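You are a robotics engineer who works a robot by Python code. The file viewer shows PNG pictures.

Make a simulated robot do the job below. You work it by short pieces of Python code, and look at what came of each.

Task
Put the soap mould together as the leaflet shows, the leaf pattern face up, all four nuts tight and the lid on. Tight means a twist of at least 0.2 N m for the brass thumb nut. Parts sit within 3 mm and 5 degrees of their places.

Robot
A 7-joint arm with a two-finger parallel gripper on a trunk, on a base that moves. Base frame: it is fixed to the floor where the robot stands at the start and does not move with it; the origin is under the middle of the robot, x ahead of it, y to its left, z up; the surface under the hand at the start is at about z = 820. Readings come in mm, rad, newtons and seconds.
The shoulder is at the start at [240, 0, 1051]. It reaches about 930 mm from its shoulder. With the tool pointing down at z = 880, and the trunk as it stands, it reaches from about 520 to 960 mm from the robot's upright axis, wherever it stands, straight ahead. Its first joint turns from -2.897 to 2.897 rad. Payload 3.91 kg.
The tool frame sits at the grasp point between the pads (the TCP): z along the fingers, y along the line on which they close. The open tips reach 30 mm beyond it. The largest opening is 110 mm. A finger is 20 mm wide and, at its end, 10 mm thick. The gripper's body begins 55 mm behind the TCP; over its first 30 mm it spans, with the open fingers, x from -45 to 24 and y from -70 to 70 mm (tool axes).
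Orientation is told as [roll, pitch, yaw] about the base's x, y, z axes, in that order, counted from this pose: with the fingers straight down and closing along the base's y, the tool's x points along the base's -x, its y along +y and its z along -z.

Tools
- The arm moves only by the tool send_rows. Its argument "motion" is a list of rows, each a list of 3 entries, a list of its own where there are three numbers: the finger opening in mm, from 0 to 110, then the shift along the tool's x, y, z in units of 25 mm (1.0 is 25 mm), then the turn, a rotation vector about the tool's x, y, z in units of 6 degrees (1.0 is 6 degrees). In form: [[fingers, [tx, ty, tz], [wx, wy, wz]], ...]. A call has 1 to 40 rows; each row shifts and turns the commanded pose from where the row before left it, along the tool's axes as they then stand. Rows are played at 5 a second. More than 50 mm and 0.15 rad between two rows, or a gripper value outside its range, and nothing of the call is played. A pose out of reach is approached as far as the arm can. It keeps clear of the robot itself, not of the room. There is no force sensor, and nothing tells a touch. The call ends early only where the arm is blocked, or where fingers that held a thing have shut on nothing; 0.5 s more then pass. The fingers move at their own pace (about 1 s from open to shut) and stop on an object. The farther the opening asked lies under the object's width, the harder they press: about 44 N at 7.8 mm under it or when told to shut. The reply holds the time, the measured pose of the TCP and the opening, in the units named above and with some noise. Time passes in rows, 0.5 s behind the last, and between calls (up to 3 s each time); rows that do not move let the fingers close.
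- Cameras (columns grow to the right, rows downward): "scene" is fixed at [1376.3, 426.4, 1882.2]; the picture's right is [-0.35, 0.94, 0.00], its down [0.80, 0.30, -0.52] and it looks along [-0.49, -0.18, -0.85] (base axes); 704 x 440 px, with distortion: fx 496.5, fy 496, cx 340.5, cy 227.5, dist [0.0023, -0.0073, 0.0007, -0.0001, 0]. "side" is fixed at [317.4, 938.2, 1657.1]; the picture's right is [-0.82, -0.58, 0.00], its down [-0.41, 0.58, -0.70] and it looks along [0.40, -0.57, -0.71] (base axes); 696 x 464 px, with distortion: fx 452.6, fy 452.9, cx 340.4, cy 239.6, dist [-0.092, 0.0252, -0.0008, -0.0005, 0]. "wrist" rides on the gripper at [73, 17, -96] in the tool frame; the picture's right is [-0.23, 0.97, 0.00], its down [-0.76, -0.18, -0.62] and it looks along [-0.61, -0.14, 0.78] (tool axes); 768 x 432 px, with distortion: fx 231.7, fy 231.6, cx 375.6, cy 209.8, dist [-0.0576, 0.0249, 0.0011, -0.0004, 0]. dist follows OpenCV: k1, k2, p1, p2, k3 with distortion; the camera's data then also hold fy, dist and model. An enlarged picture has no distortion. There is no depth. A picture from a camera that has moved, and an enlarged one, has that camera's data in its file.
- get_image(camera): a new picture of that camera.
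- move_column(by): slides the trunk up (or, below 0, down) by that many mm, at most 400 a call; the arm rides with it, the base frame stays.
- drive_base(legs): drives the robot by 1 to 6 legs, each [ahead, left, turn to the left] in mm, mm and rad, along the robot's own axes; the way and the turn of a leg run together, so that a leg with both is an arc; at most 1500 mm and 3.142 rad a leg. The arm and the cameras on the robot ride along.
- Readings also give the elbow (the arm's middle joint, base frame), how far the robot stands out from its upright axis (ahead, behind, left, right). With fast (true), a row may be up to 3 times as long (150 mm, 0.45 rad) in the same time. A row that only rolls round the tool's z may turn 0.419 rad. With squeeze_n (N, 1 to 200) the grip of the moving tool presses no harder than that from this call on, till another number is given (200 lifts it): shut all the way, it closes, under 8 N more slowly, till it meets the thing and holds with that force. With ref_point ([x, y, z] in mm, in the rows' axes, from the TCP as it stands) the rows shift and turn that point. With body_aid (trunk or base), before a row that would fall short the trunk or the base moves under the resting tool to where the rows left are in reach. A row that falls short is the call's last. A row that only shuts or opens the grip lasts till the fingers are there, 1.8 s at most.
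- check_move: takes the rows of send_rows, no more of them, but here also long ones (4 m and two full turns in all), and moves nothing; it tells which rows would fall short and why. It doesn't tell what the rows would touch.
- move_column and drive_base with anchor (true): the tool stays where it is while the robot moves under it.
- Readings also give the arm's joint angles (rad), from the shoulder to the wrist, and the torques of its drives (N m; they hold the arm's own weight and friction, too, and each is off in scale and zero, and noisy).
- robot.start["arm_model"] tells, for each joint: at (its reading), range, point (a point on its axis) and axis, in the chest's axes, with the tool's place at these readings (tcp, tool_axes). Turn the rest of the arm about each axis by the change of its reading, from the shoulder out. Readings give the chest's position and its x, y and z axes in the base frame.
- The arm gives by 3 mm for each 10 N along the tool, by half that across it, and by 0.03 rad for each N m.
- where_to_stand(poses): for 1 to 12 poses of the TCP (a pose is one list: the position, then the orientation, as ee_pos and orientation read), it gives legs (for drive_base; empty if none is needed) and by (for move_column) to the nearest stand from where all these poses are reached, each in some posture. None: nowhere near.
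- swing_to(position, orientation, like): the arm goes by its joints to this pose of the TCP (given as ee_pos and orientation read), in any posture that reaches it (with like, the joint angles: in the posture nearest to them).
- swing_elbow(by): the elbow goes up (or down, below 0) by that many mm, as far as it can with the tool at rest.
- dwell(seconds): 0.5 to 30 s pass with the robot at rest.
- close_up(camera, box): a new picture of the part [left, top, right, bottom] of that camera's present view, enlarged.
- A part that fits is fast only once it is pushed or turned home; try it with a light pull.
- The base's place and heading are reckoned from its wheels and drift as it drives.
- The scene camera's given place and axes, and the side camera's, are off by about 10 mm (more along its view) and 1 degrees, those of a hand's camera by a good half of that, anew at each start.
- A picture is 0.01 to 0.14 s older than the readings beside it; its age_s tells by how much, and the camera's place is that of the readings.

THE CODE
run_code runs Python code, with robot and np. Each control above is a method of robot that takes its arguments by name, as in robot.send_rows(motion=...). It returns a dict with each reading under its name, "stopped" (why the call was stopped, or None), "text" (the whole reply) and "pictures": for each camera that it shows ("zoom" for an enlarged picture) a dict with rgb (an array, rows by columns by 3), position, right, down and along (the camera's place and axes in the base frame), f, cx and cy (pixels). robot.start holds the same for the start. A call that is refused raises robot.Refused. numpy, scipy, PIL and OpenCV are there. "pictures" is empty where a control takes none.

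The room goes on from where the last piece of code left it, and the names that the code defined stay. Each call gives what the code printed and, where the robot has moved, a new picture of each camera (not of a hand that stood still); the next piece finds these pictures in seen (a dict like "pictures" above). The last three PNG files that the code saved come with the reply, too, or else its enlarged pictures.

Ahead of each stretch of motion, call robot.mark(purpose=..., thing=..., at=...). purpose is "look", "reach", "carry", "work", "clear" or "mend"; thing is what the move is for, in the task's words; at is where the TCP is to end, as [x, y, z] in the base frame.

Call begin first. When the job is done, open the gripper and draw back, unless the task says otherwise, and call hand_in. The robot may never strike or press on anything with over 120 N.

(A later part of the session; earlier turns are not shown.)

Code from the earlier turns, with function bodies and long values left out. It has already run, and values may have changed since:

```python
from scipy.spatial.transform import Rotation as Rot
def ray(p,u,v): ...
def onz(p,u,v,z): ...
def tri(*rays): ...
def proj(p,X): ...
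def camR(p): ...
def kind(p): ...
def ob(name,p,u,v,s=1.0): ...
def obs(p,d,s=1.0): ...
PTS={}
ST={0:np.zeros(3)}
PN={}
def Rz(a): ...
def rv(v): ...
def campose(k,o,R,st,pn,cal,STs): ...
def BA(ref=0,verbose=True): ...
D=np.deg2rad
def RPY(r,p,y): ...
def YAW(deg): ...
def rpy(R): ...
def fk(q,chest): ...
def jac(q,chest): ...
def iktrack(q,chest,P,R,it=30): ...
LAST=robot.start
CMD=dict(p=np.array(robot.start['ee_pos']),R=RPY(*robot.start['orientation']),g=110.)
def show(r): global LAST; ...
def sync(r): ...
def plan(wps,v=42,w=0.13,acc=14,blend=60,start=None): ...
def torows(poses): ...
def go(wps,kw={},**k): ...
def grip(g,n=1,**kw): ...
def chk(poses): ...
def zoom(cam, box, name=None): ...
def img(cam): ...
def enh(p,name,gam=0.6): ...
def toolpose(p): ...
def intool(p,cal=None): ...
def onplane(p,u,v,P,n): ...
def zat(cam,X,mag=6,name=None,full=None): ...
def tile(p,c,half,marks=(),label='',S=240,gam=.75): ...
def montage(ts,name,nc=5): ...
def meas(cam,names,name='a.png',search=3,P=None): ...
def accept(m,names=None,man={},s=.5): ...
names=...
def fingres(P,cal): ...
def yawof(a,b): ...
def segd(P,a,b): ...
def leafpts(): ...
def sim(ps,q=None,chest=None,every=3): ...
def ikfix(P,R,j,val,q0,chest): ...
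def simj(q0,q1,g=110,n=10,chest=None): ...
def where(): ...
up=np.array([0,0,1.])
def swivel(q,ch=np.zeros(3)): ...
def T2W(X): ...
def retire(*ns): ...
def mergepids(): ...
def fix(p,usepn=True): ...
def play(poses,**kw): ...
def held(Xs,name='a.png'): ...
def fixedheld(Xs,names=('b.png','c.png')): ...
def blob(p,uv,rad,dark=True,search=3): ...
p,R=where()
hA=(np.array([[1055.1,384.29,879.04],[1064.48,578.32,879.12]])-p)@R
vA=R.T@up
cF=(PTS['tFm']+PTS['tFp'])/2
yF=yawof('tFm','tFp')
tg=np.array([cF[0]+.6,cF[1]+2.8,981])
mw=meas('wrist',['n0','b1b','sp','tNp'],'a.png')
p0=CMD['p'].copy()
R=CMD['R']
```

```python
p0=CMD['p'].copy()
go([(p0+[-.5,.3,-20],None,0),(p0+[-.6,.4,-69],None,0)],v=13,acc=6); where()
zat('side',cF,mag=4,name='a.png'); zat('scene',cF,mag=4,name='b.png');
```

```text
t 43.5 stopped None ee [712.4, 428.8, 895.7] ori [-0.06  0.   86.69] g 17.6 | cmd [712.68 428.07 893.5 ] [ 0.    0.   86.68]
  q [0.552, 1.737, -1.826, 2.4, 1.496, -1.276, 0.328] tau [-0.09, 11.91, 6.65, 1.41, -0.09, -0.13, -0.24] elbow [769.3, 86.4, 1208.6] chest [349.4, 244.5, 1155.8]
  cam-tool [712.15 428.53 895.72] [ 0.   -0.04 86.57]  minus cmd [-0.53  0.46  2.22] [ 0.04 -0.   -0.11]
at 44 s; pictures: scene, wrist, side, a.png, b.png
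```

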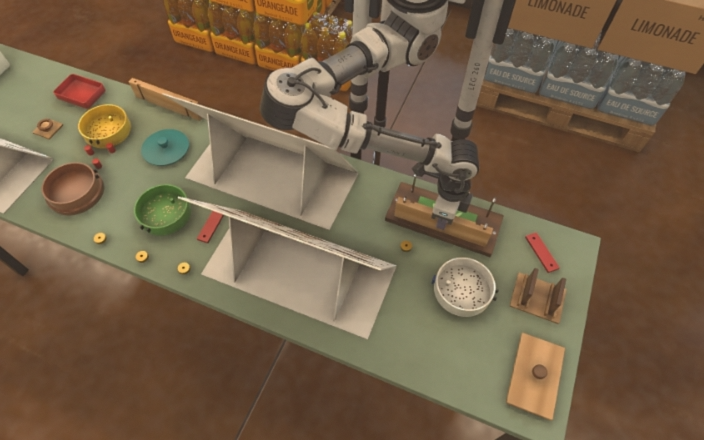

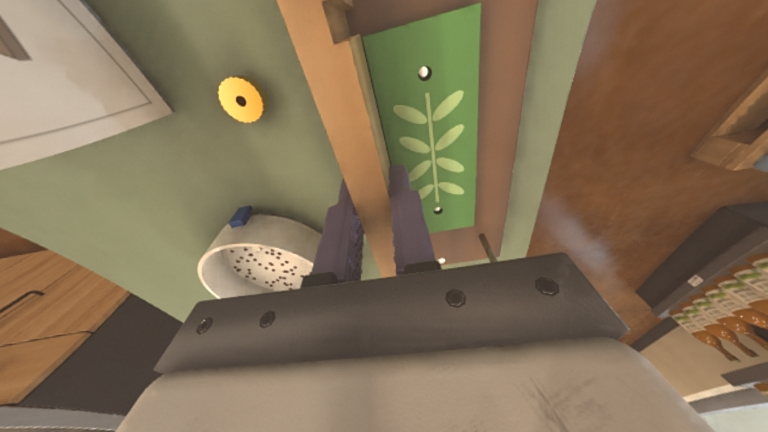

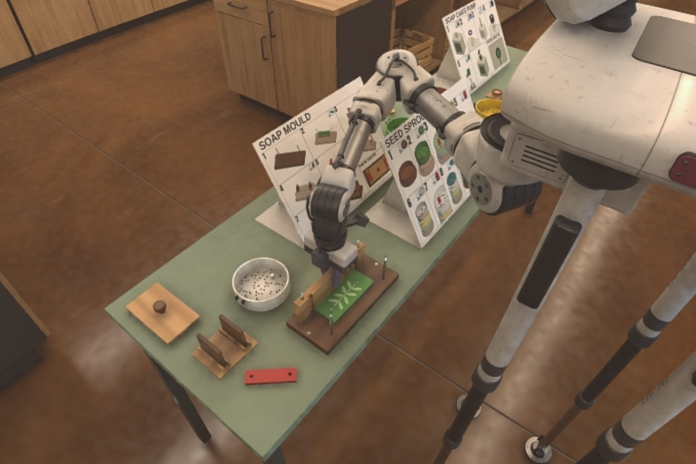

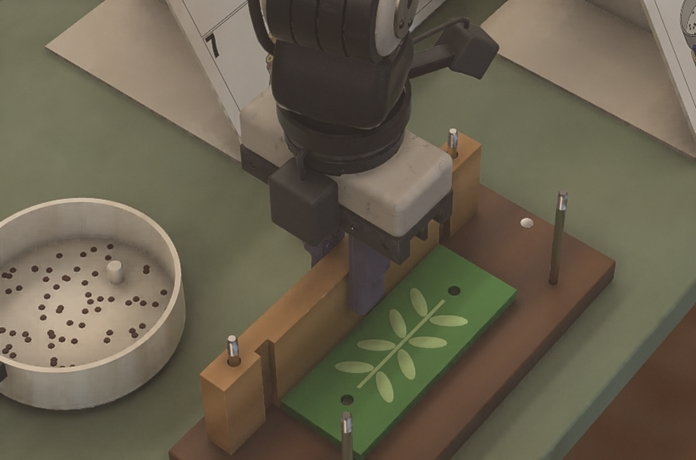

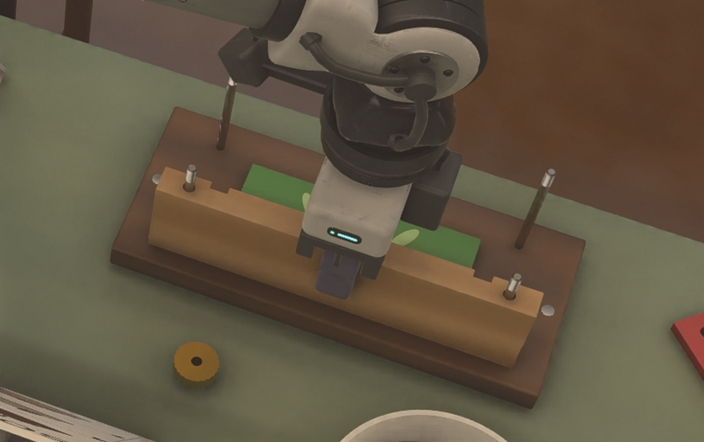

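```python
robot.mark(purpose="clear",thing="side wall",at=[730,420,1040])
play([(CMD['p']+up*1.5,CMD['R'],40)]*2+plan([((712.7,428,960),None,42),((740,410,1050),None,45)],start=(CMD['p']+up*1.5,CMD['R'],40)))
where()
mw=meas('wrist',['n0','b1a','b1b','sp','tNp','tFp','tNm','tFm'],'a.png')
wB=(PTS['Bm']+PTS['Bp'])/2; yb=yawof('Bm','Bp'); print(wB,yb)
robot.mark(purpose="reach",thing="second side wall",at=[float(wB[0]),float(wB[1]),877.])
pa,Ra=toolpose(img('wrist'))
r=robot.drive_base(legs=[[-52,-48,0]]); show(r); STAND=2; ST[2]=np.zeros(3)
pb,Rb=toolpose(img('wrist')); Q=Rb@Ra.T; CMD['p']=pb+Q@(CMD['p']-pa); CMD['R']=Q@CMD['R']; where()
mw2=meas('wrist',['n0','b1a','b1b','sp','sm','tNp','tFp','tNm','tFm'],'b.png')
```

```text
t 45.8 stopped None ee [742.1, 409.5, 1048.6] ori [ 0.06 -0.06 86.57] g 44.2 | cmd [ 740.  410. 1050.] [ 0.    0.   86.68]
  q [0.719, 1.906, -1.393, 2.33, 1.934, -1.464, 0.112] tau [0.21, 11.28, 6.92, -1.96, -0.01, -0.25, -0.29] elbow [725.7, 49.3, 1277.0] chest [349.3, 244.5, 1155.6]
  cam-tool [ 741.15  408.91 1048.55] [-0.03  0.02 86.53]  minus cmd [ 1.15 -1.09 -1.45] [-0.03 -0.02 -0.16]
[ 555.   -425.05  878.86] 84.00572878802367
t 47.2 stopped None ee [688.5, 362.7, 1049.3] ori [-0.11 -0.06 86.8 ] g 44.2 | cmd [ 740.  410. 1050.] [ 0.    0.   86.68]
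  q [0.719, 1.906, -1.393, 2.33, 1.934, -1.464, 0.112] tau [0.38, 11.04, 6.7, -1.65, -0.11, -0.19, -0.25] elbow [675.3, 1.8, 1280.9] chest [297.1, 197.5, 1155.5]
  cam-tool [ 688.53  362.95 1050.45] [-0.09 -0.04 86.63]  minus cmd [ 1.15 -1.09 -1.45] [-0.03 -0.02 -0.16]
at 47 s; pictures: scene, wrist, side, a.png, b.png
```

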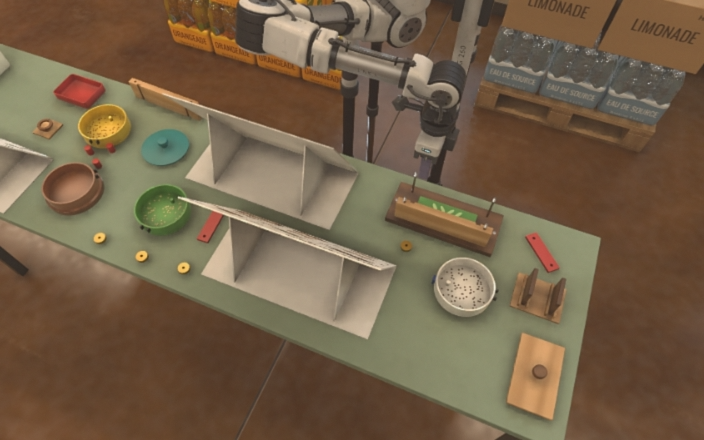

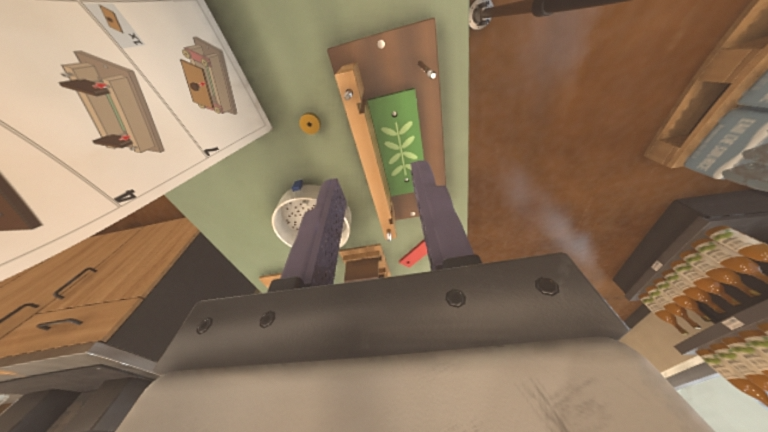

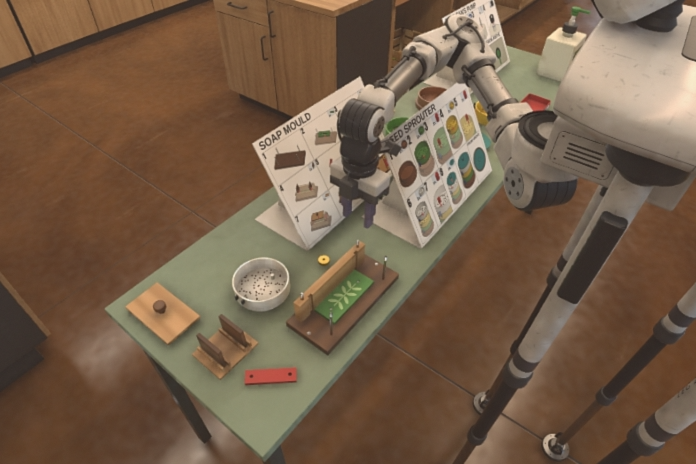

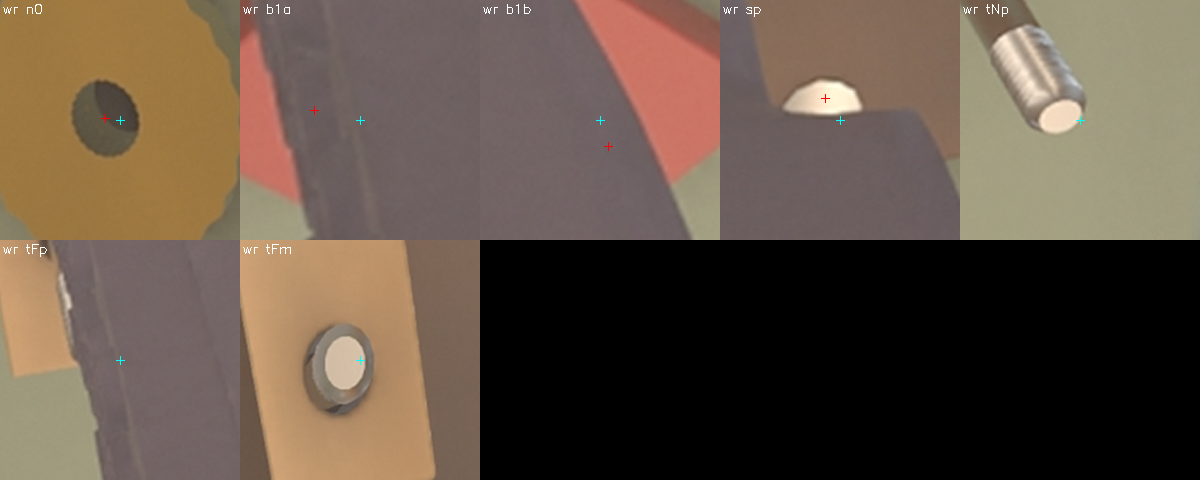

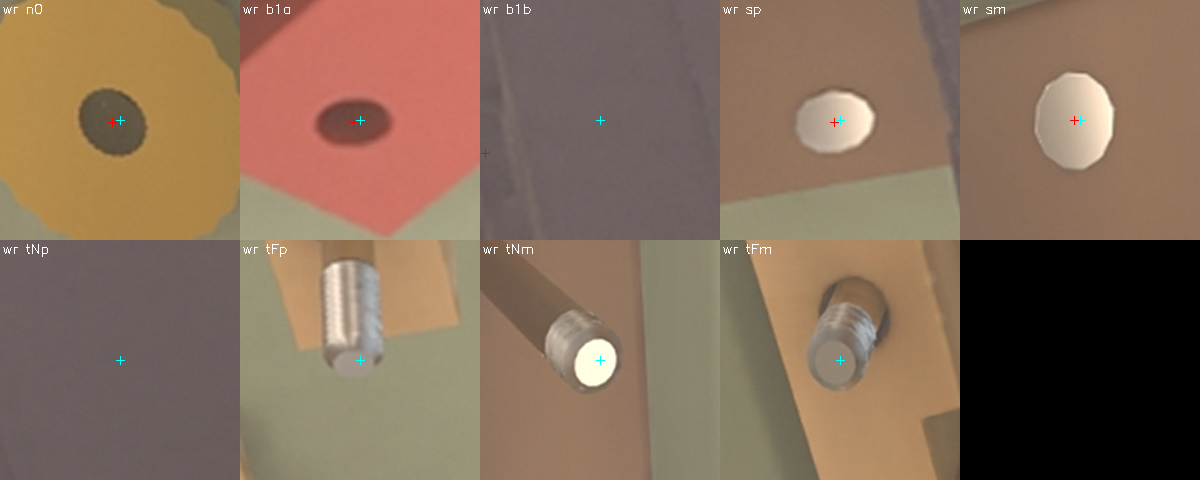

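```python
accept(mw,['n0'],dict(tNp=(1060,116.5),tFm=(345,363)))
accept(mw2,['n0','b1a','sp','sm'],dict(tFp=(354,364),tNm=(595.5,362.5),tFm=(835,362)))
BA(ref=2); print(np.array(list(PN.values())))
for k in names[4:]: print(k,PTS[k])
wB=(PTS['Bm']+PTS['Bp'])/2; yb=yawof('Bm','Bp'); print(wB,yb,[PTS[k] for k in ('L2bm','L2bp','L2tm','L2tp','L1tm','L1tp','L1bp')])
ps=plan([((700,320,1150),None,45),((690,60,1160),None,45),((590,-200,1110),None,45),((wB[0],wB[1],1020),YAW(yb),45),((wB[0],wB[1],945),YAW(yb),45)],v=45,blend=90)
sim(ps,every=2);
```

```text
rms 0.2795323692094998 
 {'scene': array([-2.94,  8.35,  3.75, -0.9 , -6.19, 14.38]), 'side': array([ -9.31,  -7.  , -11.98,  -8.94,   1.38,  -0.71]), 'wrist': array([ -0.2 ,  -5.42,  -1.04, -13.55,  -8.46,   1.7 ])} {0: array([ 3.75,  2.14, -0.9 ]), 1: array([-0.12, -0.4 ,  0.55]), 2: array([-0., -0.,  0.])}
[[ 0.01  0.    0.44  0.27 -0.37 -0.02]
 [ 0.61  0.62 -0.21  2.09 -0.56 -0.09]
 [ 0.2  -0.87 -0.93 -0.63 -0.89 -0.21]
 [ 0.84 -0.41 -0.08  0.36 -0.85 -1.23]
 [-0.31  0.15  0.31 -0.04 -0.58  0.23]
 [-0.3  -0.03  0.23 -0.1  -0.22  0.43]
 [ 0.29 -0.52  0.49 -1.26 -0.22 -0.37]
 [-0.2   0.7  -0.66 -1.   -1.16  0.83]
 [-0.19 -0.03 -0.48  0.06  0.76  0.65]
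 [-0.34  0.03 -0.18  0.83  1.05 -0.48]
 [-0.89  0.02  0.6   0.85  0.58  0.8 ]
 [ 0.11  0.28  0.35  0.51 -0.13 -0.05]]
Bm [ 545.54 -521.15  878.97]
Bp [ 565.72 -327.96  878.98]
b1a [717.15 697.37 827.21]
b1b [656.85 647.92 827.17]
b2a [ 918.73 -112.29  827.19]
b2b [ 840.75 -112.98  827.19]
n0 [782.59 362.53 833.44]
n1 [1014.82 -114.84  833.44]
n2 [1020.58 -225.    833.44]
n3 [1011.04 -350.15  833.44]
sm [665.95 303.84 838.07]
sp [680.37 553.43 838.07]
pm [670.31 378.68 842.32]
pp [676.08 478.41 842.32]
tNm [628.6  334.11 917.5 ]
tNp [639.86 527.62 917.51]
tFm [706.51 329.56 917.5 ]
tFp [717.66 523.29 917.53]
[ 555.63 -424.56  878.97] 84.03587809797911 [array([ 579.92, -236.99,  824.42]), array([605.13, 180.52, 824.62]), array([ 731.16, -246.01, 1082.21]), array([ 756.54,  172.34, 1087.7 ]), array([ 971.31,  -71.29, 1083.26]), array([ 989.84,  347.42, 1082.93]), array([839.28, 353.95, 824.45])]
0 [ 688.  361. 1059.] [ 0.73  1.91 -1.37  2.32  1.96 -1.48  0.1 ] err 0.000 elb [ 672.   -0. 1283.] clear up 156 fore 151 wr 172 hand 121
2 [ 695.  337. 1110.] [ 0.82  1.94 -1.23  2.28  2.07 -1.57  0.01] err 0.000 elb [ 648.  -21. 1297.] clear up 177 fore 182 wr 178 hand 135
4 [ 698.  267. 1152.] [ 1.03  1.9  -1.07  2.27  2.14 -1.71 -0.15] err 0.000 elb [ 597.  -74. 1288.] clear up 195 fore 200 wr 167 hand 93
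6 [ 695.  181. 1155.] [ 1.26  1.79 -1.    2.29  2.12 -1.83 -0.35] err 0.000 elb [ 533. -124. 1251.] clear up 210 fore 207 wr 150 hand 46
8 [ 689.   95. 1157.] [ 1.45  1.68 -0.97  2.26  2.06 -1.95 -0.57] err 0.000 elb [ 470. -152. 1213.] clear up 241 fore 211 wr 152 hand 49
10 [ 670.   11. 1150.] [ 1.65  1.61 -0.98  2.21  1.99 -2.01 -0.84] err 0.000 elb [ 399. -163. 1189.] clear up 290 fore 219 wr 152 hand 54
12 [ 640.  -69. 1135.] [ 1.84  1.58 -1.03  2.15  1.9  -2.01 -1.13] err 0.000 elb [ 330. -157. 1177.] clear up 291 fore 224 wr 151 hand 67
14 [ 611. -148. 1119.] [ 1.97  1.55 -1.09  2.03  1.78 -2.01 -1.41] err 0.000 elb [ 286. -147. 1165.] clear up 291 fore 222 wr 153 hand 82
16 [ 588. -228. 1097.] [ 2.02  1.52 -1.14  1.85  1.64 -2.   -1.67] err 0.000 elb [ 271. -141. 1151.] clear up 291 fore 213 wr 149 hand 86
18 [ 574. -308. 1067.] [ 2.    1.5  -1.2   1.62  1.52 -1.94 -1.89] err 0.000 elb [ 278. -144. 1144.] clear up 291 fore 204 wr 151 hand 87
20 [ 561. -387. 1035.] [ 1.92  1.51 -1.26  1.32  1.42 -1.86 -2.11] err 0.000 elb [ 304. -152. 1143.] clear up 291 fore 221 wr 184 hand 131
22 [ 556. -425.  975.] [ 1.88  1.45 -1.31  1.15  1.35 -1.75 -2.23] err 0.000 elb [ 322. -155. 1122.] clear up 291 fore 216 wr 192 hand 154
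24 [ 556. -425.  945.] [ 1.88  1.41 -1.34  1.15  1.33 -1.71 -2.23] err 0.000 elb [ 321. -153. 1107.] clear up 291 fore 204 wr 183 hand 150
at 47 s; pictures: none, as the robot has not moved
```

```python
ps=plan([((680,300,1125),None,45),((670,60,1125),None,45),((580,-200,1070),None,45),((wB[0],wB[1],1010),YAW(yb),45),((wB[0],wB[1],945),YAW(yb),45)],v=45,blend=90)
sim(ps,every=2); t_=chk(ps); print(t_)
if 'every row' in t_:
    play(ps); where()
    mw=meas('wrist',['Bm','Bp'],'a.png')
```

```text
0 [ 687.  359. 1058.] [ 0.73  1.91 -1.37  2.33  1.96 -1.48  0.1 ] err 0.000 elb [ 671.   -2. 1283.] clear up 156 fore 151 wr 170 hand 120
2 [ 683.  321. 1099.] [ 0.87  1.92 -1.22  2.34  2.06 -1.56  0.02] err 0.000 elb [ 637.  -37. 1291.] clear up 177 fore 180 wr 164 hand 127
4 [ 678.  242. 1125.] [ 1.13  1.85 -1.08  2.38  2.12 -1.69 -0.16] err 0.000 elb [ 571.  -99. 1270.] clear up 196 fore 198 wr 141 hand 71
6 [ 674.  156. 1125.] [ 1.37  1.72 -1.03  2.39  2.08 -1.81 -0.39] err 0.000 elb [ 497. -143. 1228.] clear up 225 fore 199 wr 129 hand 44
8 [ 665.   71. 1121.] [ 1.57  1.6  -1.01  2.35  2.01 -1.93 -0.65] err 0.000 elb [ 427. -162. 1186.] clear up 264 fore 199 wr 129 hand 45
10 [ 645.  -11. 1110.] [ 1.76  1.51 -1.03  2.29  1.9  -2.01 -0.92] err 0.000 elb [ 360. -162. 1152.] clear up 291 fore 199 wr 128 hand 53
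12 [ 618.  -91. 1093.] [ 1.93  1.48 -1.09  2.2   1.79 -2.01 -1.22] err 0.000 elb [ 298. -150. 1139.] clear up 291 fore 197 wr 130 hand 65
14 [ 592. -171. 1076.] [ 2.03  1.45 -1.14  2.05  1.66 -2.01 -1.5 ] err 0.000 elb [ 267. -139. 1125.] clear up 291 fore 194 wr 134 hand 75
16 [ 575. -252. 1056.] [ 2.04  1.44 -1.19  1.83  1.53 -1.97 -1.75] err 0.000 elb [ 262. -136. 1120.] clear up 291 fore 187 wr 134 hand 76
18 [ 565. -335. 1034.] [ 1.99  1.45 -1.23  1.55  1.44 -1.91 -1.97] err 0.000 elb [ 280. -144. 1124.] clear up 291 fore 195 wr 153 hand 91
20 [ 557. -415. 1007.] [ 1.88  1.47 -1.27  1.2   1.36 -1.82 -2.2 ] err 0.000 elb [ 318. -155. 1131.] clear up 291 fore 223 wr 195 hand 150
22 [ 556. -425.  953.] [ 1.88  1.41 -1.31  1.15  1.32 -1.74 -2.23] err 0.000 elb [ 322. -153. 1107.] clear up 291 fore 207 wr 186 hand 151
23 [ 556. -425.  945.] [ 1.88  1.4  -1.32  1.15  1.31 -1.73 -2.23] err 0.000 elb [ 322. -152. 1103.] clear up 291 fore 204 wr 183 hand 150
would fall short: row 16, 17 (row 16: the arm would meet the robot's body; short by 18.0 mm and 0.0 rad; another posture of the arm reaches the last pose; with body_aid the robot looks for a place from which the rows are in reach)
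at 47 s; pictures: scene, wrist, side
```

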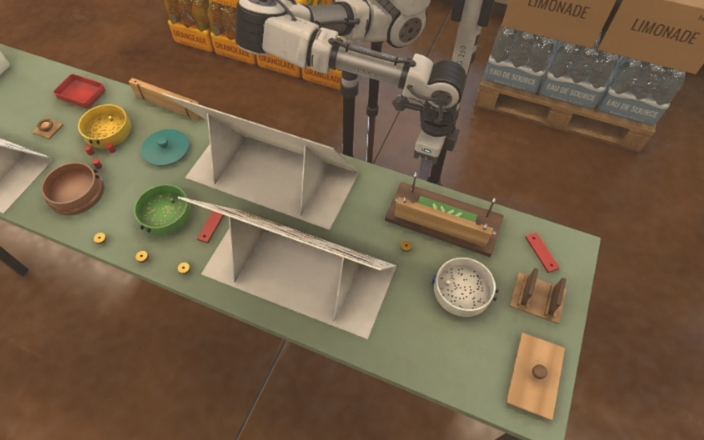

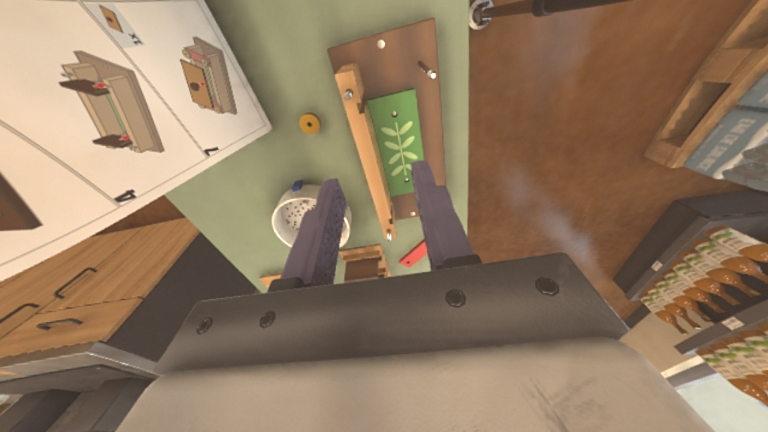

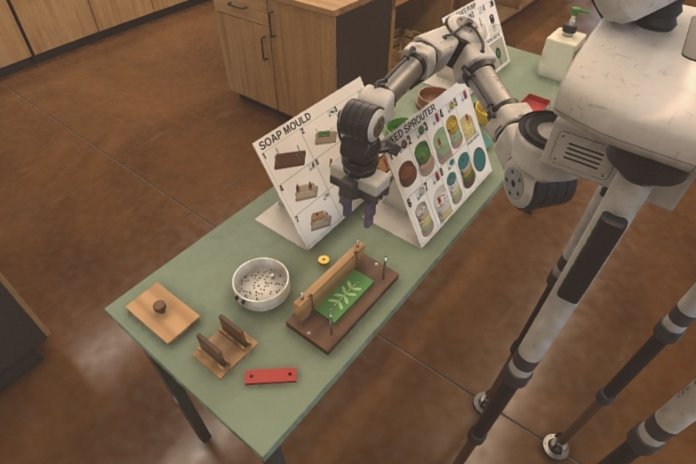

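```python
ps=plan([((685,300,1135),None,45),((700,0,1150),None,45),((670,-290,1120),None,45),((wB[0]+5,wB[1],1030),YAW(yb),45),((wB[0],wB[1],945),YAW(yb),45)],v=45,blend=90)
sim(ps,every=2); t_=chk(ps+[(np.array([wB[0],wB[1],z]),YAW(yb),45) for z in (910,877)]); print(t_)
if 'every row' in t_:
    play(ps); where()
    mw=meas('wrist',['Bm','Bp'],'a.png')
```

```text
0 [ 687.  359. 1058.] [ 0.73  1.91 -1.37  2.33  1.96 -1.48  0.1 ] err 0.000 elb [ 671.   -2. 1283.] clear up 156 fore 151 wr 171 hand 120
2 [ 686.  324. 1103.] [ 0.86  1.93 -1.22  2.33  2.07 -1.57  0.01] err 0.000 elb [ 639.  -35. 1292.] clear up 177 fore 182 wr 167 hand 129
4 [ 688.  246. 1138.] [ 1.1   1.86 -1.07  2.33  2.13 -1.7  -0.17] err 0.000 elb [ 578.  -92. 1276.] clear up 196 fore 200 wr 150 hand 74
6 [ 692.  160. 1142.] [ 1.32  1.75 -1.02  2.32  2.09 -1.83 -0.4 ] err 0.000 elb [ 513. -135. 1238.] clear up 218 fore 202 wr 138 hand 37
8 [ 696.   73. 1146.] [ 1.49  1.65 -1.01  2.24  2.01 -1.95 -0.66] err 0.000 elb [ 457. -156. 1205.] clear up 248 fore 203 wr 140 hand 35
10 [ 696.  -15. 1146.] [ 1.62  1.61 -1.02  2.11  1.91 -2.01 -0.94] err 0.000 elb [ 409. -163. 1188.] clear up 280 fore 205 wr 139 hand 34
12 [ 690. -101. 1140.] [ 1.73  1.6  -1.08  1.96  1.81 -2.01 -1.22] err 0.000 elb [ 371. -162. 1184.] clear up 291 fore 205 wr 135 hand 29
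14 [ 681. -187. 1131.] [ 1.77  1.59 -1.12  1.77  1.69 -2.01 -1.49] err 0.000 elb [ 355. -161. 1179.] clear up 291 fore 201 wr 128 hand 26
16 [ 664. -271. 1116.] [ 1.79  1.59 -1.16  1.55  1.58 -1.98 -1.74] err 0.000 elb [ 351. -161. 1177.] clear up 291 fore 195 wr 121 hand 34
18 [ 627. -343. 1084.] [ 1.82  1.57 -1.21  1.37  1.49 -1.93 -1.96] err 0.000 elb [ 340. -160. 1167.] clear up 291 fore 199 wr 140 hand 84
20 [ 578. -403. 1044.] [ 1.85  1.54 -1.25  1.2   1.42 -1.85 -2.15] err 0.000 elb [ 329. -158. 1154.] clear up 291 fore 221 wr 186 hand 138
22 [ 557. -425.  975.] [ 1.87  1.45 -1.31  1.15  1.35 -1.75 -2.23] err 0.000 elb [ 323. -155. 1122.] clear up 291 fore 214 wr 191 hand 153
24 [ 556. -425.  945.] [ 1.88  1.41 -1.34  1.15  1.33 -1.71 -2.23] err 0.000 elb [ 321. -153. 1107.] clear up 291 fore 204 wr 183 hand 150
every row is in reach
t 52.5 stopped None ee [556.8, -425.0, 942.0] ori [ 0.    0.11 84.11] g 44.2 | cmd [ 555.63 -424.56  945.  ] [ 0.    0.   84.04]
  q [1.897, 1.536, -1.548, 1.147, 1.529, -1.576, -2.215] tau [0.59, 19.58, 7.64, 1.54, -0.18, -0.11, -0.28] elbow [313.5, -153.8, 1146.4] chest [296.6, 196.9, 1158.2]
  cam-tool [ 554.64 -425.35  941.33] [-0.02  0.12 84.09]  minus cmd [-0.98 -0.8  -3.67] [-0.12 -0.01  0.05]
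at 53 s; pictures: scene, wrist, side, a.png
```

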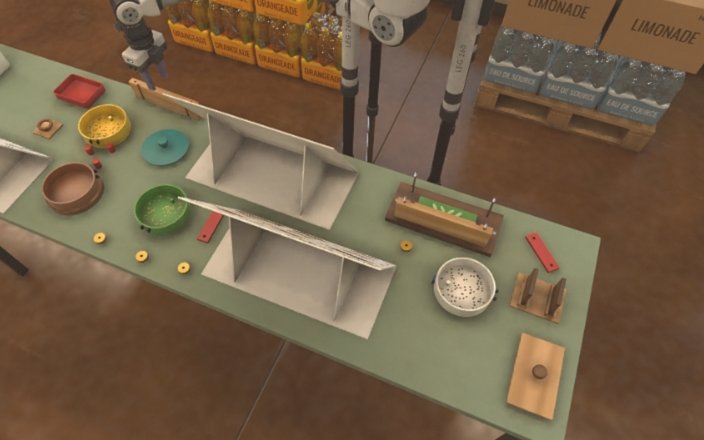

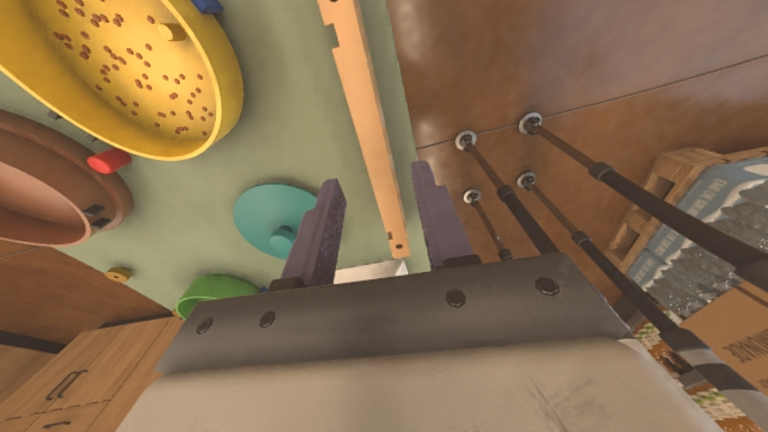

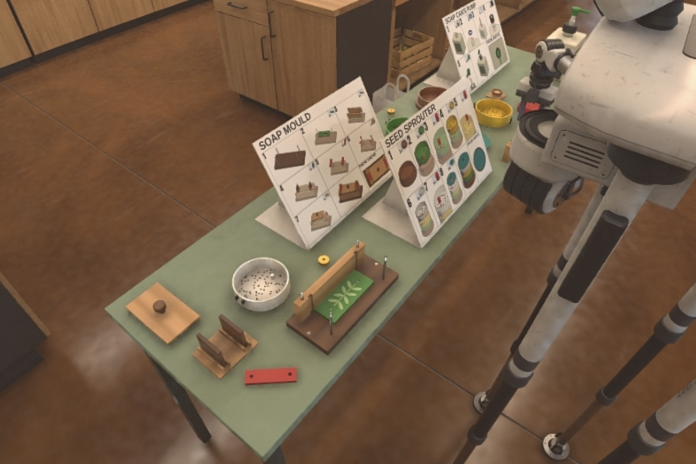

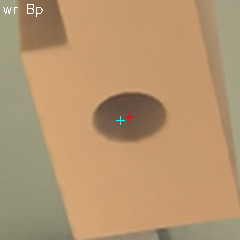

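```python
accept(mw,['Bp']); m3=meas('wrist',['n2'],'a.png')
go([(CMD['p']+[0,.8,-64.5],None,45)],v=25,acc=10)
grip(0); p,R=where()
hB=(np.array([PTS['Bm'],PTS['Bp']])-p)@R; print(hB); RgB=Rot.from_matrix(R@CMD['R'].T).as_rotvec()
m1,m2=fixedheld(hB)
```

```text
t 54.0 stopped None ee [557.0, -425.5, 877.5] ori [ 0.    0.11 84.05] g 44.2 | cmd [ 555.63 -423.76  880.5 ] [ 0.    0.   84.04]
  q [1.89, 1.461, -1.609, 1.126, 1.487, -1.489, -2.222] tau [0.49, 19.51, 7.44, 1.73, -0.19, -0.09, -0.27] elbow [318.3, -153.8, 1117.5] chest [297.0, 197.2, 1154.8]
t 55.0 stopped None ee [556.9, -425.5, 877.4] ori [ 0.    0.11 84.05] g 17.6 | cmd [ 555.63 -423.76  880.5 ] [ 0.    0.   84.04]
  q [1.89, 1.461, -1.609, 1.126, 1.487, -1.489, -2.222] tau [0.41, 19.52, 7.63, 2.08, -0.11, -0.13, -0.26] elbow [318.3, -154.7, 1114.9] chest [297.0, 197.2, 1154.8]
  cam-tool [ 555.27 -426.07  876.57] [-0.08  0.09 83.99]  minus cmd [-0.36 -2.31 -3.93] [-0.1  -0.07 -0.05]
[[ 95.59  -0.28  -2.24]
 [-98.66  -0.12  -2.57]]
h0 pred [ 545.54 -521.15  878.97] | scene [6.53 8.83 0.  ] | side [ 9.1  -4.03  0.  ] | tri [ 553.58 -510.71  884.05] 2.60
h1 pred [ 565.72 -327.96  878.98] | scene [-1.43 -0.16  0.  ] | side [ 1.05 -0.24  0.  ] | tri [ 566.16 -326.32  880.66] 0.48
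at 55 s; pictures: scene, wrist, side, a.png, b.png, c.png
```

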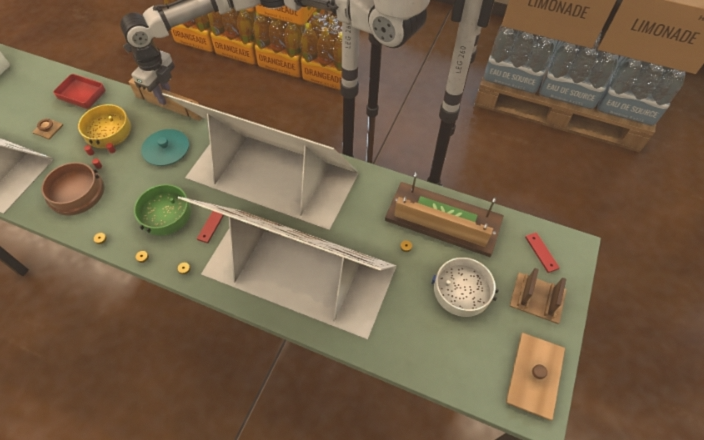

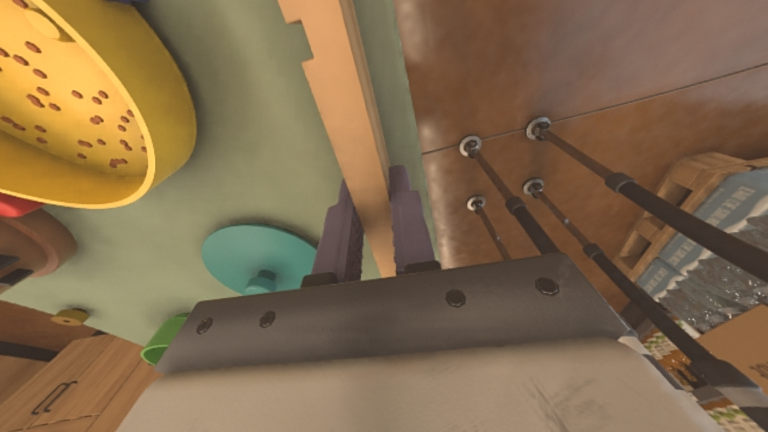

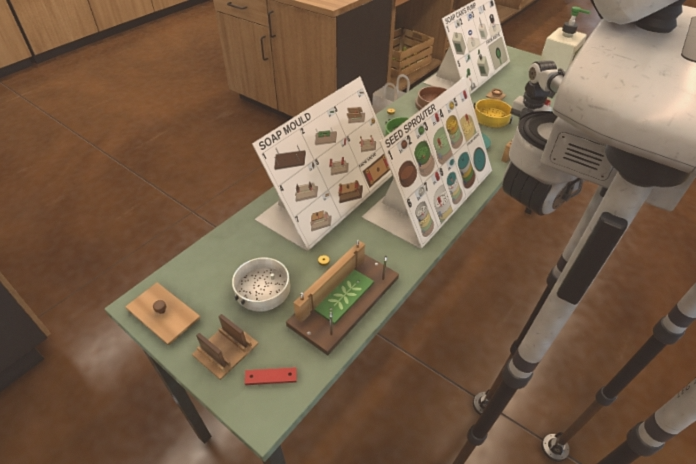

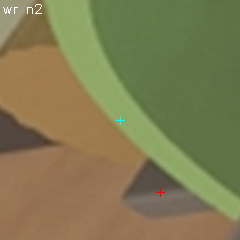

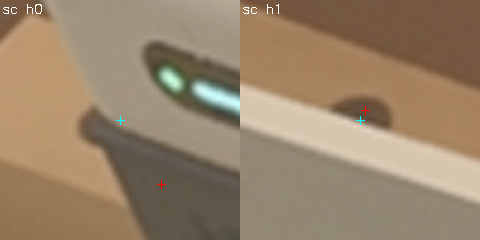

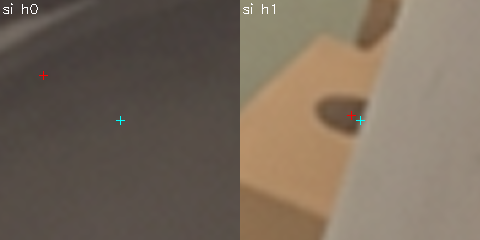

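```python
CMD['p']=CMD['p']+[0,-1,-2.5]
hB[:,1]=0.1
cN=(PTS['tNm']+PTS['tNp'])/2; yN=yawof('tNm','tNp'); tg=np.array([cN[0],cN[1]-1.5,1010])
ps=plan([((560,-425,1060),None,0),((665,-290,1150),None,0),((695,0,1165),None,0),((680,300,1155),YAW(yN),0),((tg[0],tg[1],1075),None,0),(tg,None,0)],v=42,acc=11,blend=80)
LP=leafpts(); print([int(np.linalg.norm(np.maximum(np.abs((LP-P)@R-[0,0,27])-[113,10,30],0),axis=1).min()) for P,R,g in ps])
t_=chk(ps); print(t_)
if 'every row' in t_:
    robot.mark(purpose="carry",thing="second side wall",at=[float(tg[0]),float(tg[1]),895.])
    play(ps); where(); print(swivel(LAST['joint angles']))
    m1,m2=fixedheld(hB); print(PTS['tNm'],PTS['tNp'])
```

```text
[75, 76, 79, 86, 95, 95, 85, 70, 60, 53, 48, 46, 45, 44, 43, 43, 43, 44, 47, 51, 55, 59, 63, 66, 69, 84, 107, 134, 150, 147, 144, 143]
every row is in reach
t 61.8 stopped None ee [634.9, 430.4, 1011.3] ori [ 0.17 -0.23 86.4 ] g 17.6 | cmd [ 634.23  429.37 1010.  ] [ 0.    0.   86.67]
  q [0.442, 1.787, -1.468, 2.363, 1.798, -1.485, 0.421] tau [0.79, 11.5, 7.38, -0.33, -0.14, -0.14, -0.31] elbow [729.7, 81.5, 1237.5] chest [296.9, 197.0, 1155.5]
  cam-tool [ 636.07  429.71 1009.43] [ 0.18 -0.09 86.25]  minus cmd [ 1.84  0.34 -0.57] [ 0.1   0.17 -0.42]
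80.62590767014161
h0 pred [ 629.73  334.33 1011.52] | scene [-0.62 -0.02  0.  ] | side [-11.36  -0.65   0.  ] | tri [ 621.64  331.53 1005.72] 2.72
h1 pred [ 642.42  528.16 1012.14] | scene [-0.83 -0.26  0.  ] | side [-0.12 -0.58  0.  ] | tri [ 642.05  527.86 1012.64] 0.03
[628.6  334.11 917.5 ] [639.86 527.62 917.51]
at 62 s; pictures: scene, wrist, side, b.png, c.png
```

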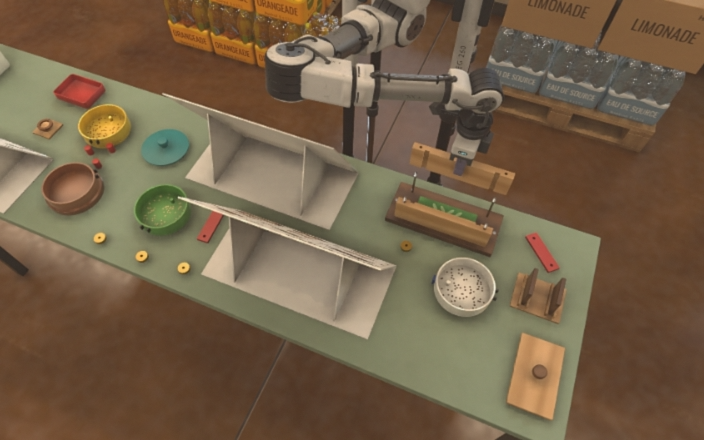

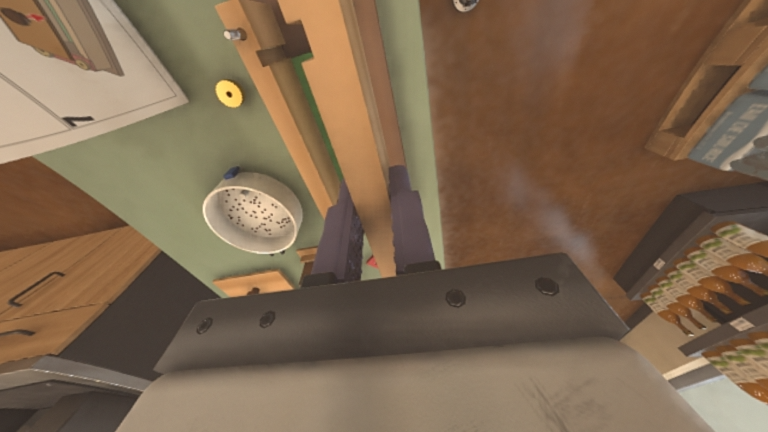

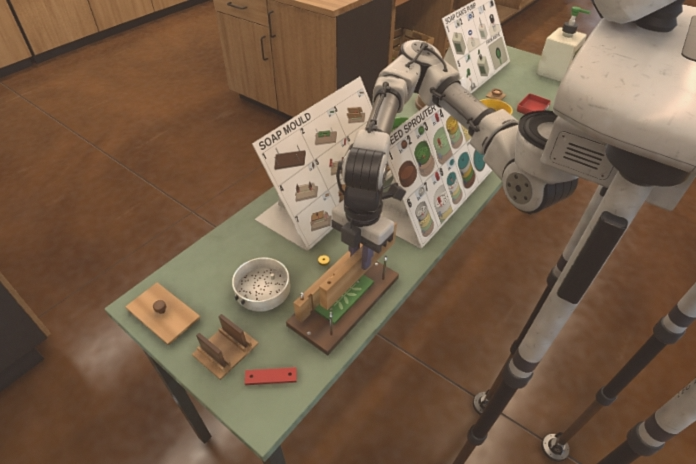

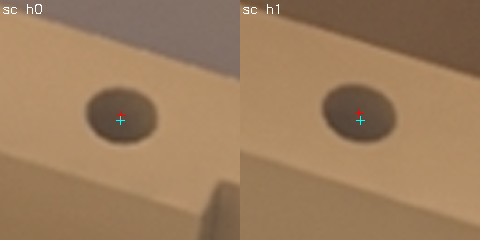

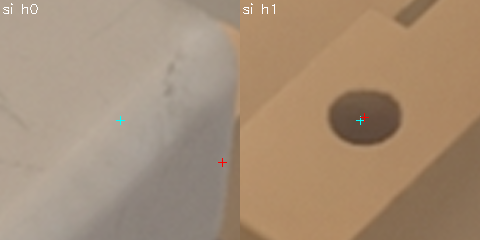

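```python
show(robot.swing_elbow(by=75))
go([(CMD['p']+[-1.4,-.3,-32],rv(D(np.array([-.1,-.2,.37])))@CMD['R'],0)],v=16,acc=8); where()
m1,m2=fixedheld(hB); print(PTS['tNm'],PTS['tNp'])
```

```text
t 62.9 stopped None ee [634.9, 430.5, 1011.4] ori [ 0.17  0.   86.63] g 17.6 | cmd [ 634.23  429.37 1010.  ] [ 0.    0.   86.67]
  q [0.454, 2.033, -1.564, 2.361, 1.913, -1.251, 0.347] tau [0.69, 10.37, 7.03, -1.96, -0.02, -0.27, -0.25] elbow [703.9, 91.3, 1317.2] chest [297.0, 197.0, 1155.5]
t 64.1 stopped None ee [635.1, 428.6, 979.9] ori [ 0.06 -0.06 87.09] g 17.6 | cmd [632.83 429.07 978.  ] [-0.21  0.09 87.04]
  q [0.431, 1.873, -1.602, 2.382, 1.761, -1.33, 0.408] tau [0.1, 11.58, 6.98, -0.51, -0.16, -0.12, -0.24] elbow [723.2, 87.1, 1260.5] chest [296.9, 197.0, 1155.3]
  cam-tool [633.95 429.26 977.76] [ 0.1  -0.01 87.01]  minus cmd [ 1.12  0.2  -0.24] [ 0.12  0.3  -0.03]
h0 pred [628.86 333.81 979.97] | scene [ 0.2  -1.12  0.  ] | side [-14.21   3.28   0.  ] | tri [619.28 330.32 970.07] 1.69
h1 pred [639.   527.79 980.35] | scene [ 0.11 -1.38  0.  ] | side [ 0.13 -1.34  0.  ] | tri [639.12 526.43 980.35] 0.02
[628.6  334.11 917.5 ] [639.86 527.62 917.51]
at 64 s; pictures: scene, wrist, side, b.png, c.png
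```

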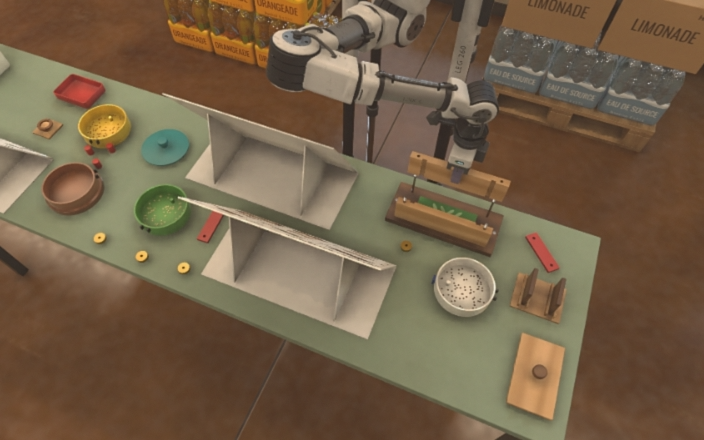

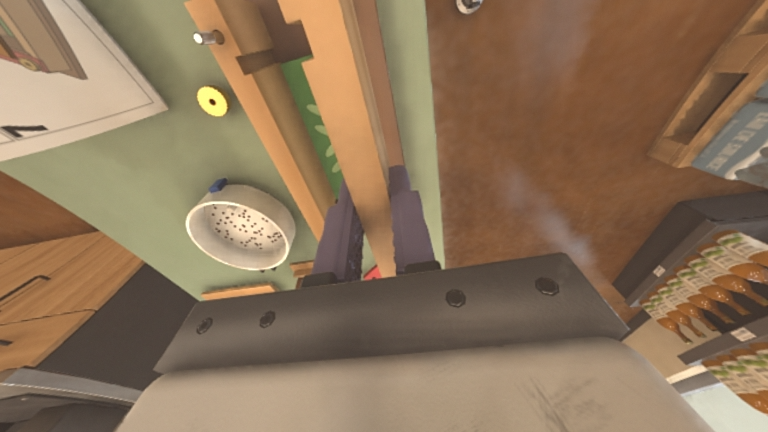

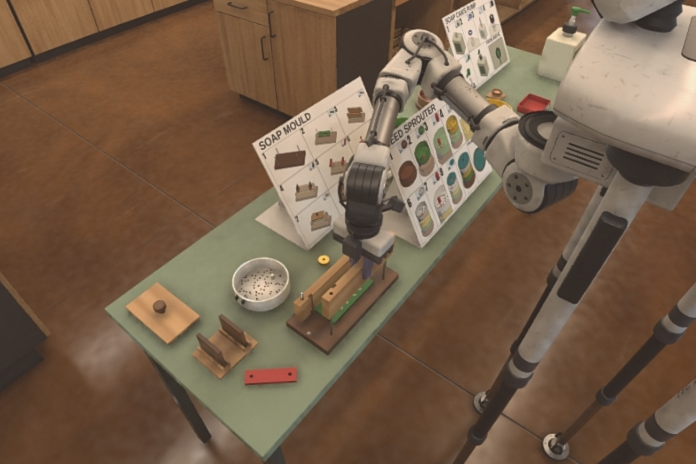

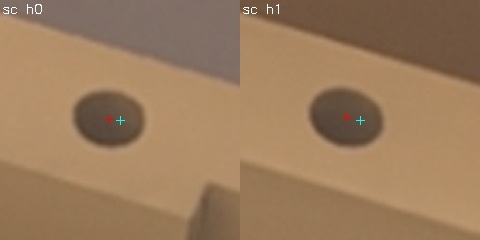

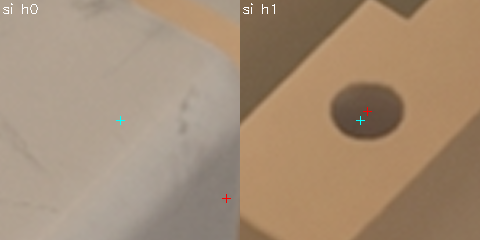

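```python
play([(CMD['p']+[.2,.9,-1.5],Rz(D(-.2))@CMD['R'],0)]); where()
m1,m2=fixedheld(hB); print(PTS['tNm'],PTS['tNp'])
```

```text
t 64.7 stopped None ee [634.7, 430.3, 977.7] ori [ 0.06 -0.06 87.09] g 17.6 | cmd [633.03 429.97 976.5 ] [-0.21  0.09 86.84]
  q [0.426, 1.873, -1.606, 2.381, 1.759, -1.328, 0.41] tau [0.12, 11.25, 6.9, -0.83, -0.13, -0.21, -0.23] elbow [725.6, 87.0, 1259.7] chest [296.9, 197.1, 1155.3]
  cam-tool [633.47 429.08 976.93] [ 0.09 -0.07 87.08]  minus cmd [ 0.44 -0.89  0.43] [0.17 0.29 0.24]
h0 pred [628.51 333.62 979.05] | scene [ 0.1 -0.   0. ] | side [-14.25   3.22   0.  ] | tri [618.82 330.95 969.57] 2.12
h1 pred [638.39 527.61 979.61] | scene [ 0.27 -0.19  0.  ] | side [ 0.45 -0.21  0.  ] | tri [638.78 527.44 979.72] 0.03
[628.6  334.11 917.5 ] [639.86 527.62 917.51]
at 65 s; pictures: scene, wrist, side, b.png, c.png
```

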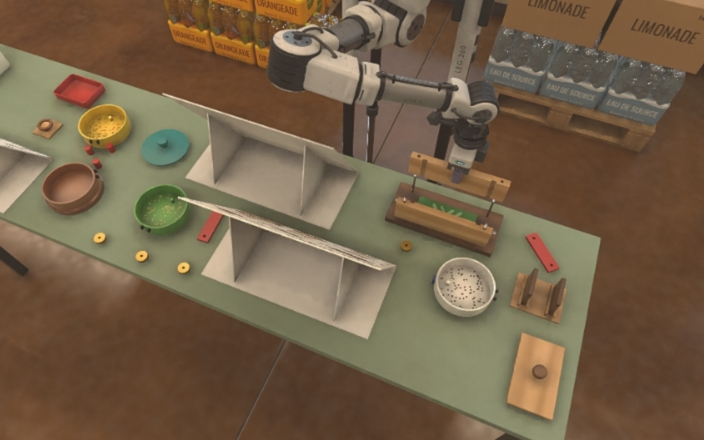

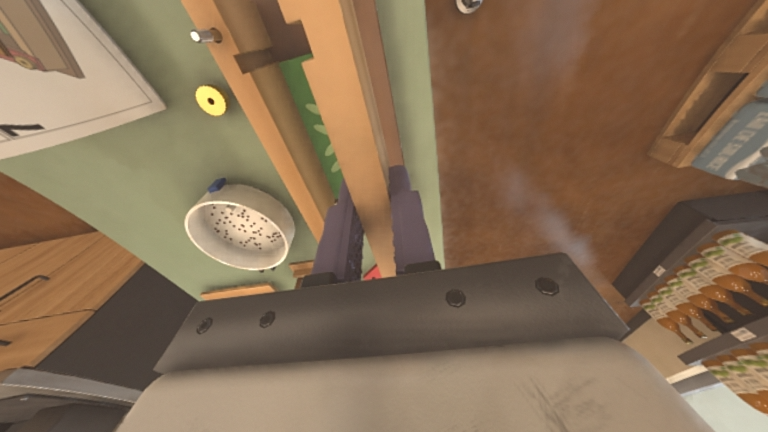

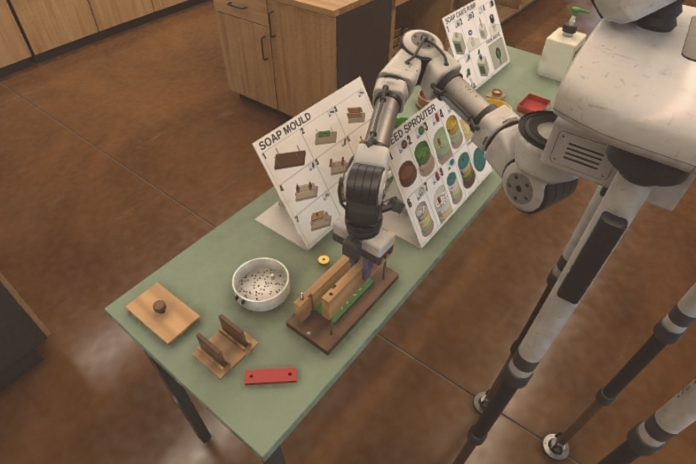

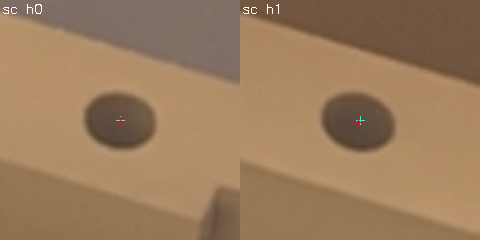

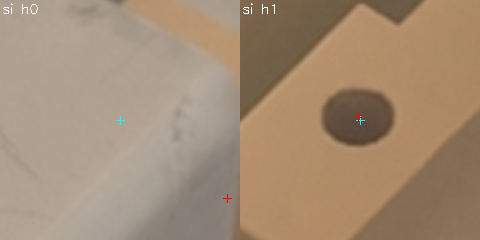

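```python
p0=CMD['p'].copy(); R=Rz(D(-.1))@CMD['R']
play([(p0+[.6,.1,-d],R,0) for d in (1.5,4,7,10,13)]); where()
m1,m2=fixedheld(hB)
```

```text
t 66.1 stopped None ee [634.6, 430.5, 963.7] ori [-0.17  0.06 86.69] g 17.6 | cmd [633.63 430.07 963.5 ] [-0.21  0.09 86.74]
  q [0.415, 1.859, -1.642, 2.382, 1.719, -1.318, 0.428] tau [0.78, 11.37, 6.92, -0.45, -0.23, -0.28, -0.29] elbow [726.2, 91.7, 1255.9] chest [296.8, 197.1, 1155.3]
  cam-tool [635.24 429.99 964.58] [-0.16  0.11 86.62]  minus cmd [ 1.62 -0.07  1.08] [-0.01  0.05 -0.12]
h0 pred [629.5  334.58 967.  ] | scene [ 0.   -0.94  0.  ] | side [3.43 8.39 0.  ] | tri [632.28 337.07 965.97] 4.35
h1 pred [640.95 528.49 966.97] | scene [-0.3  -1.22  0.  ] | side [-0.58 -1.09  0.  ] | tri [640.47 527.28 966.75] 0.01
at 66 s; pictures: scene, wrist, side, b.png, c.png
```

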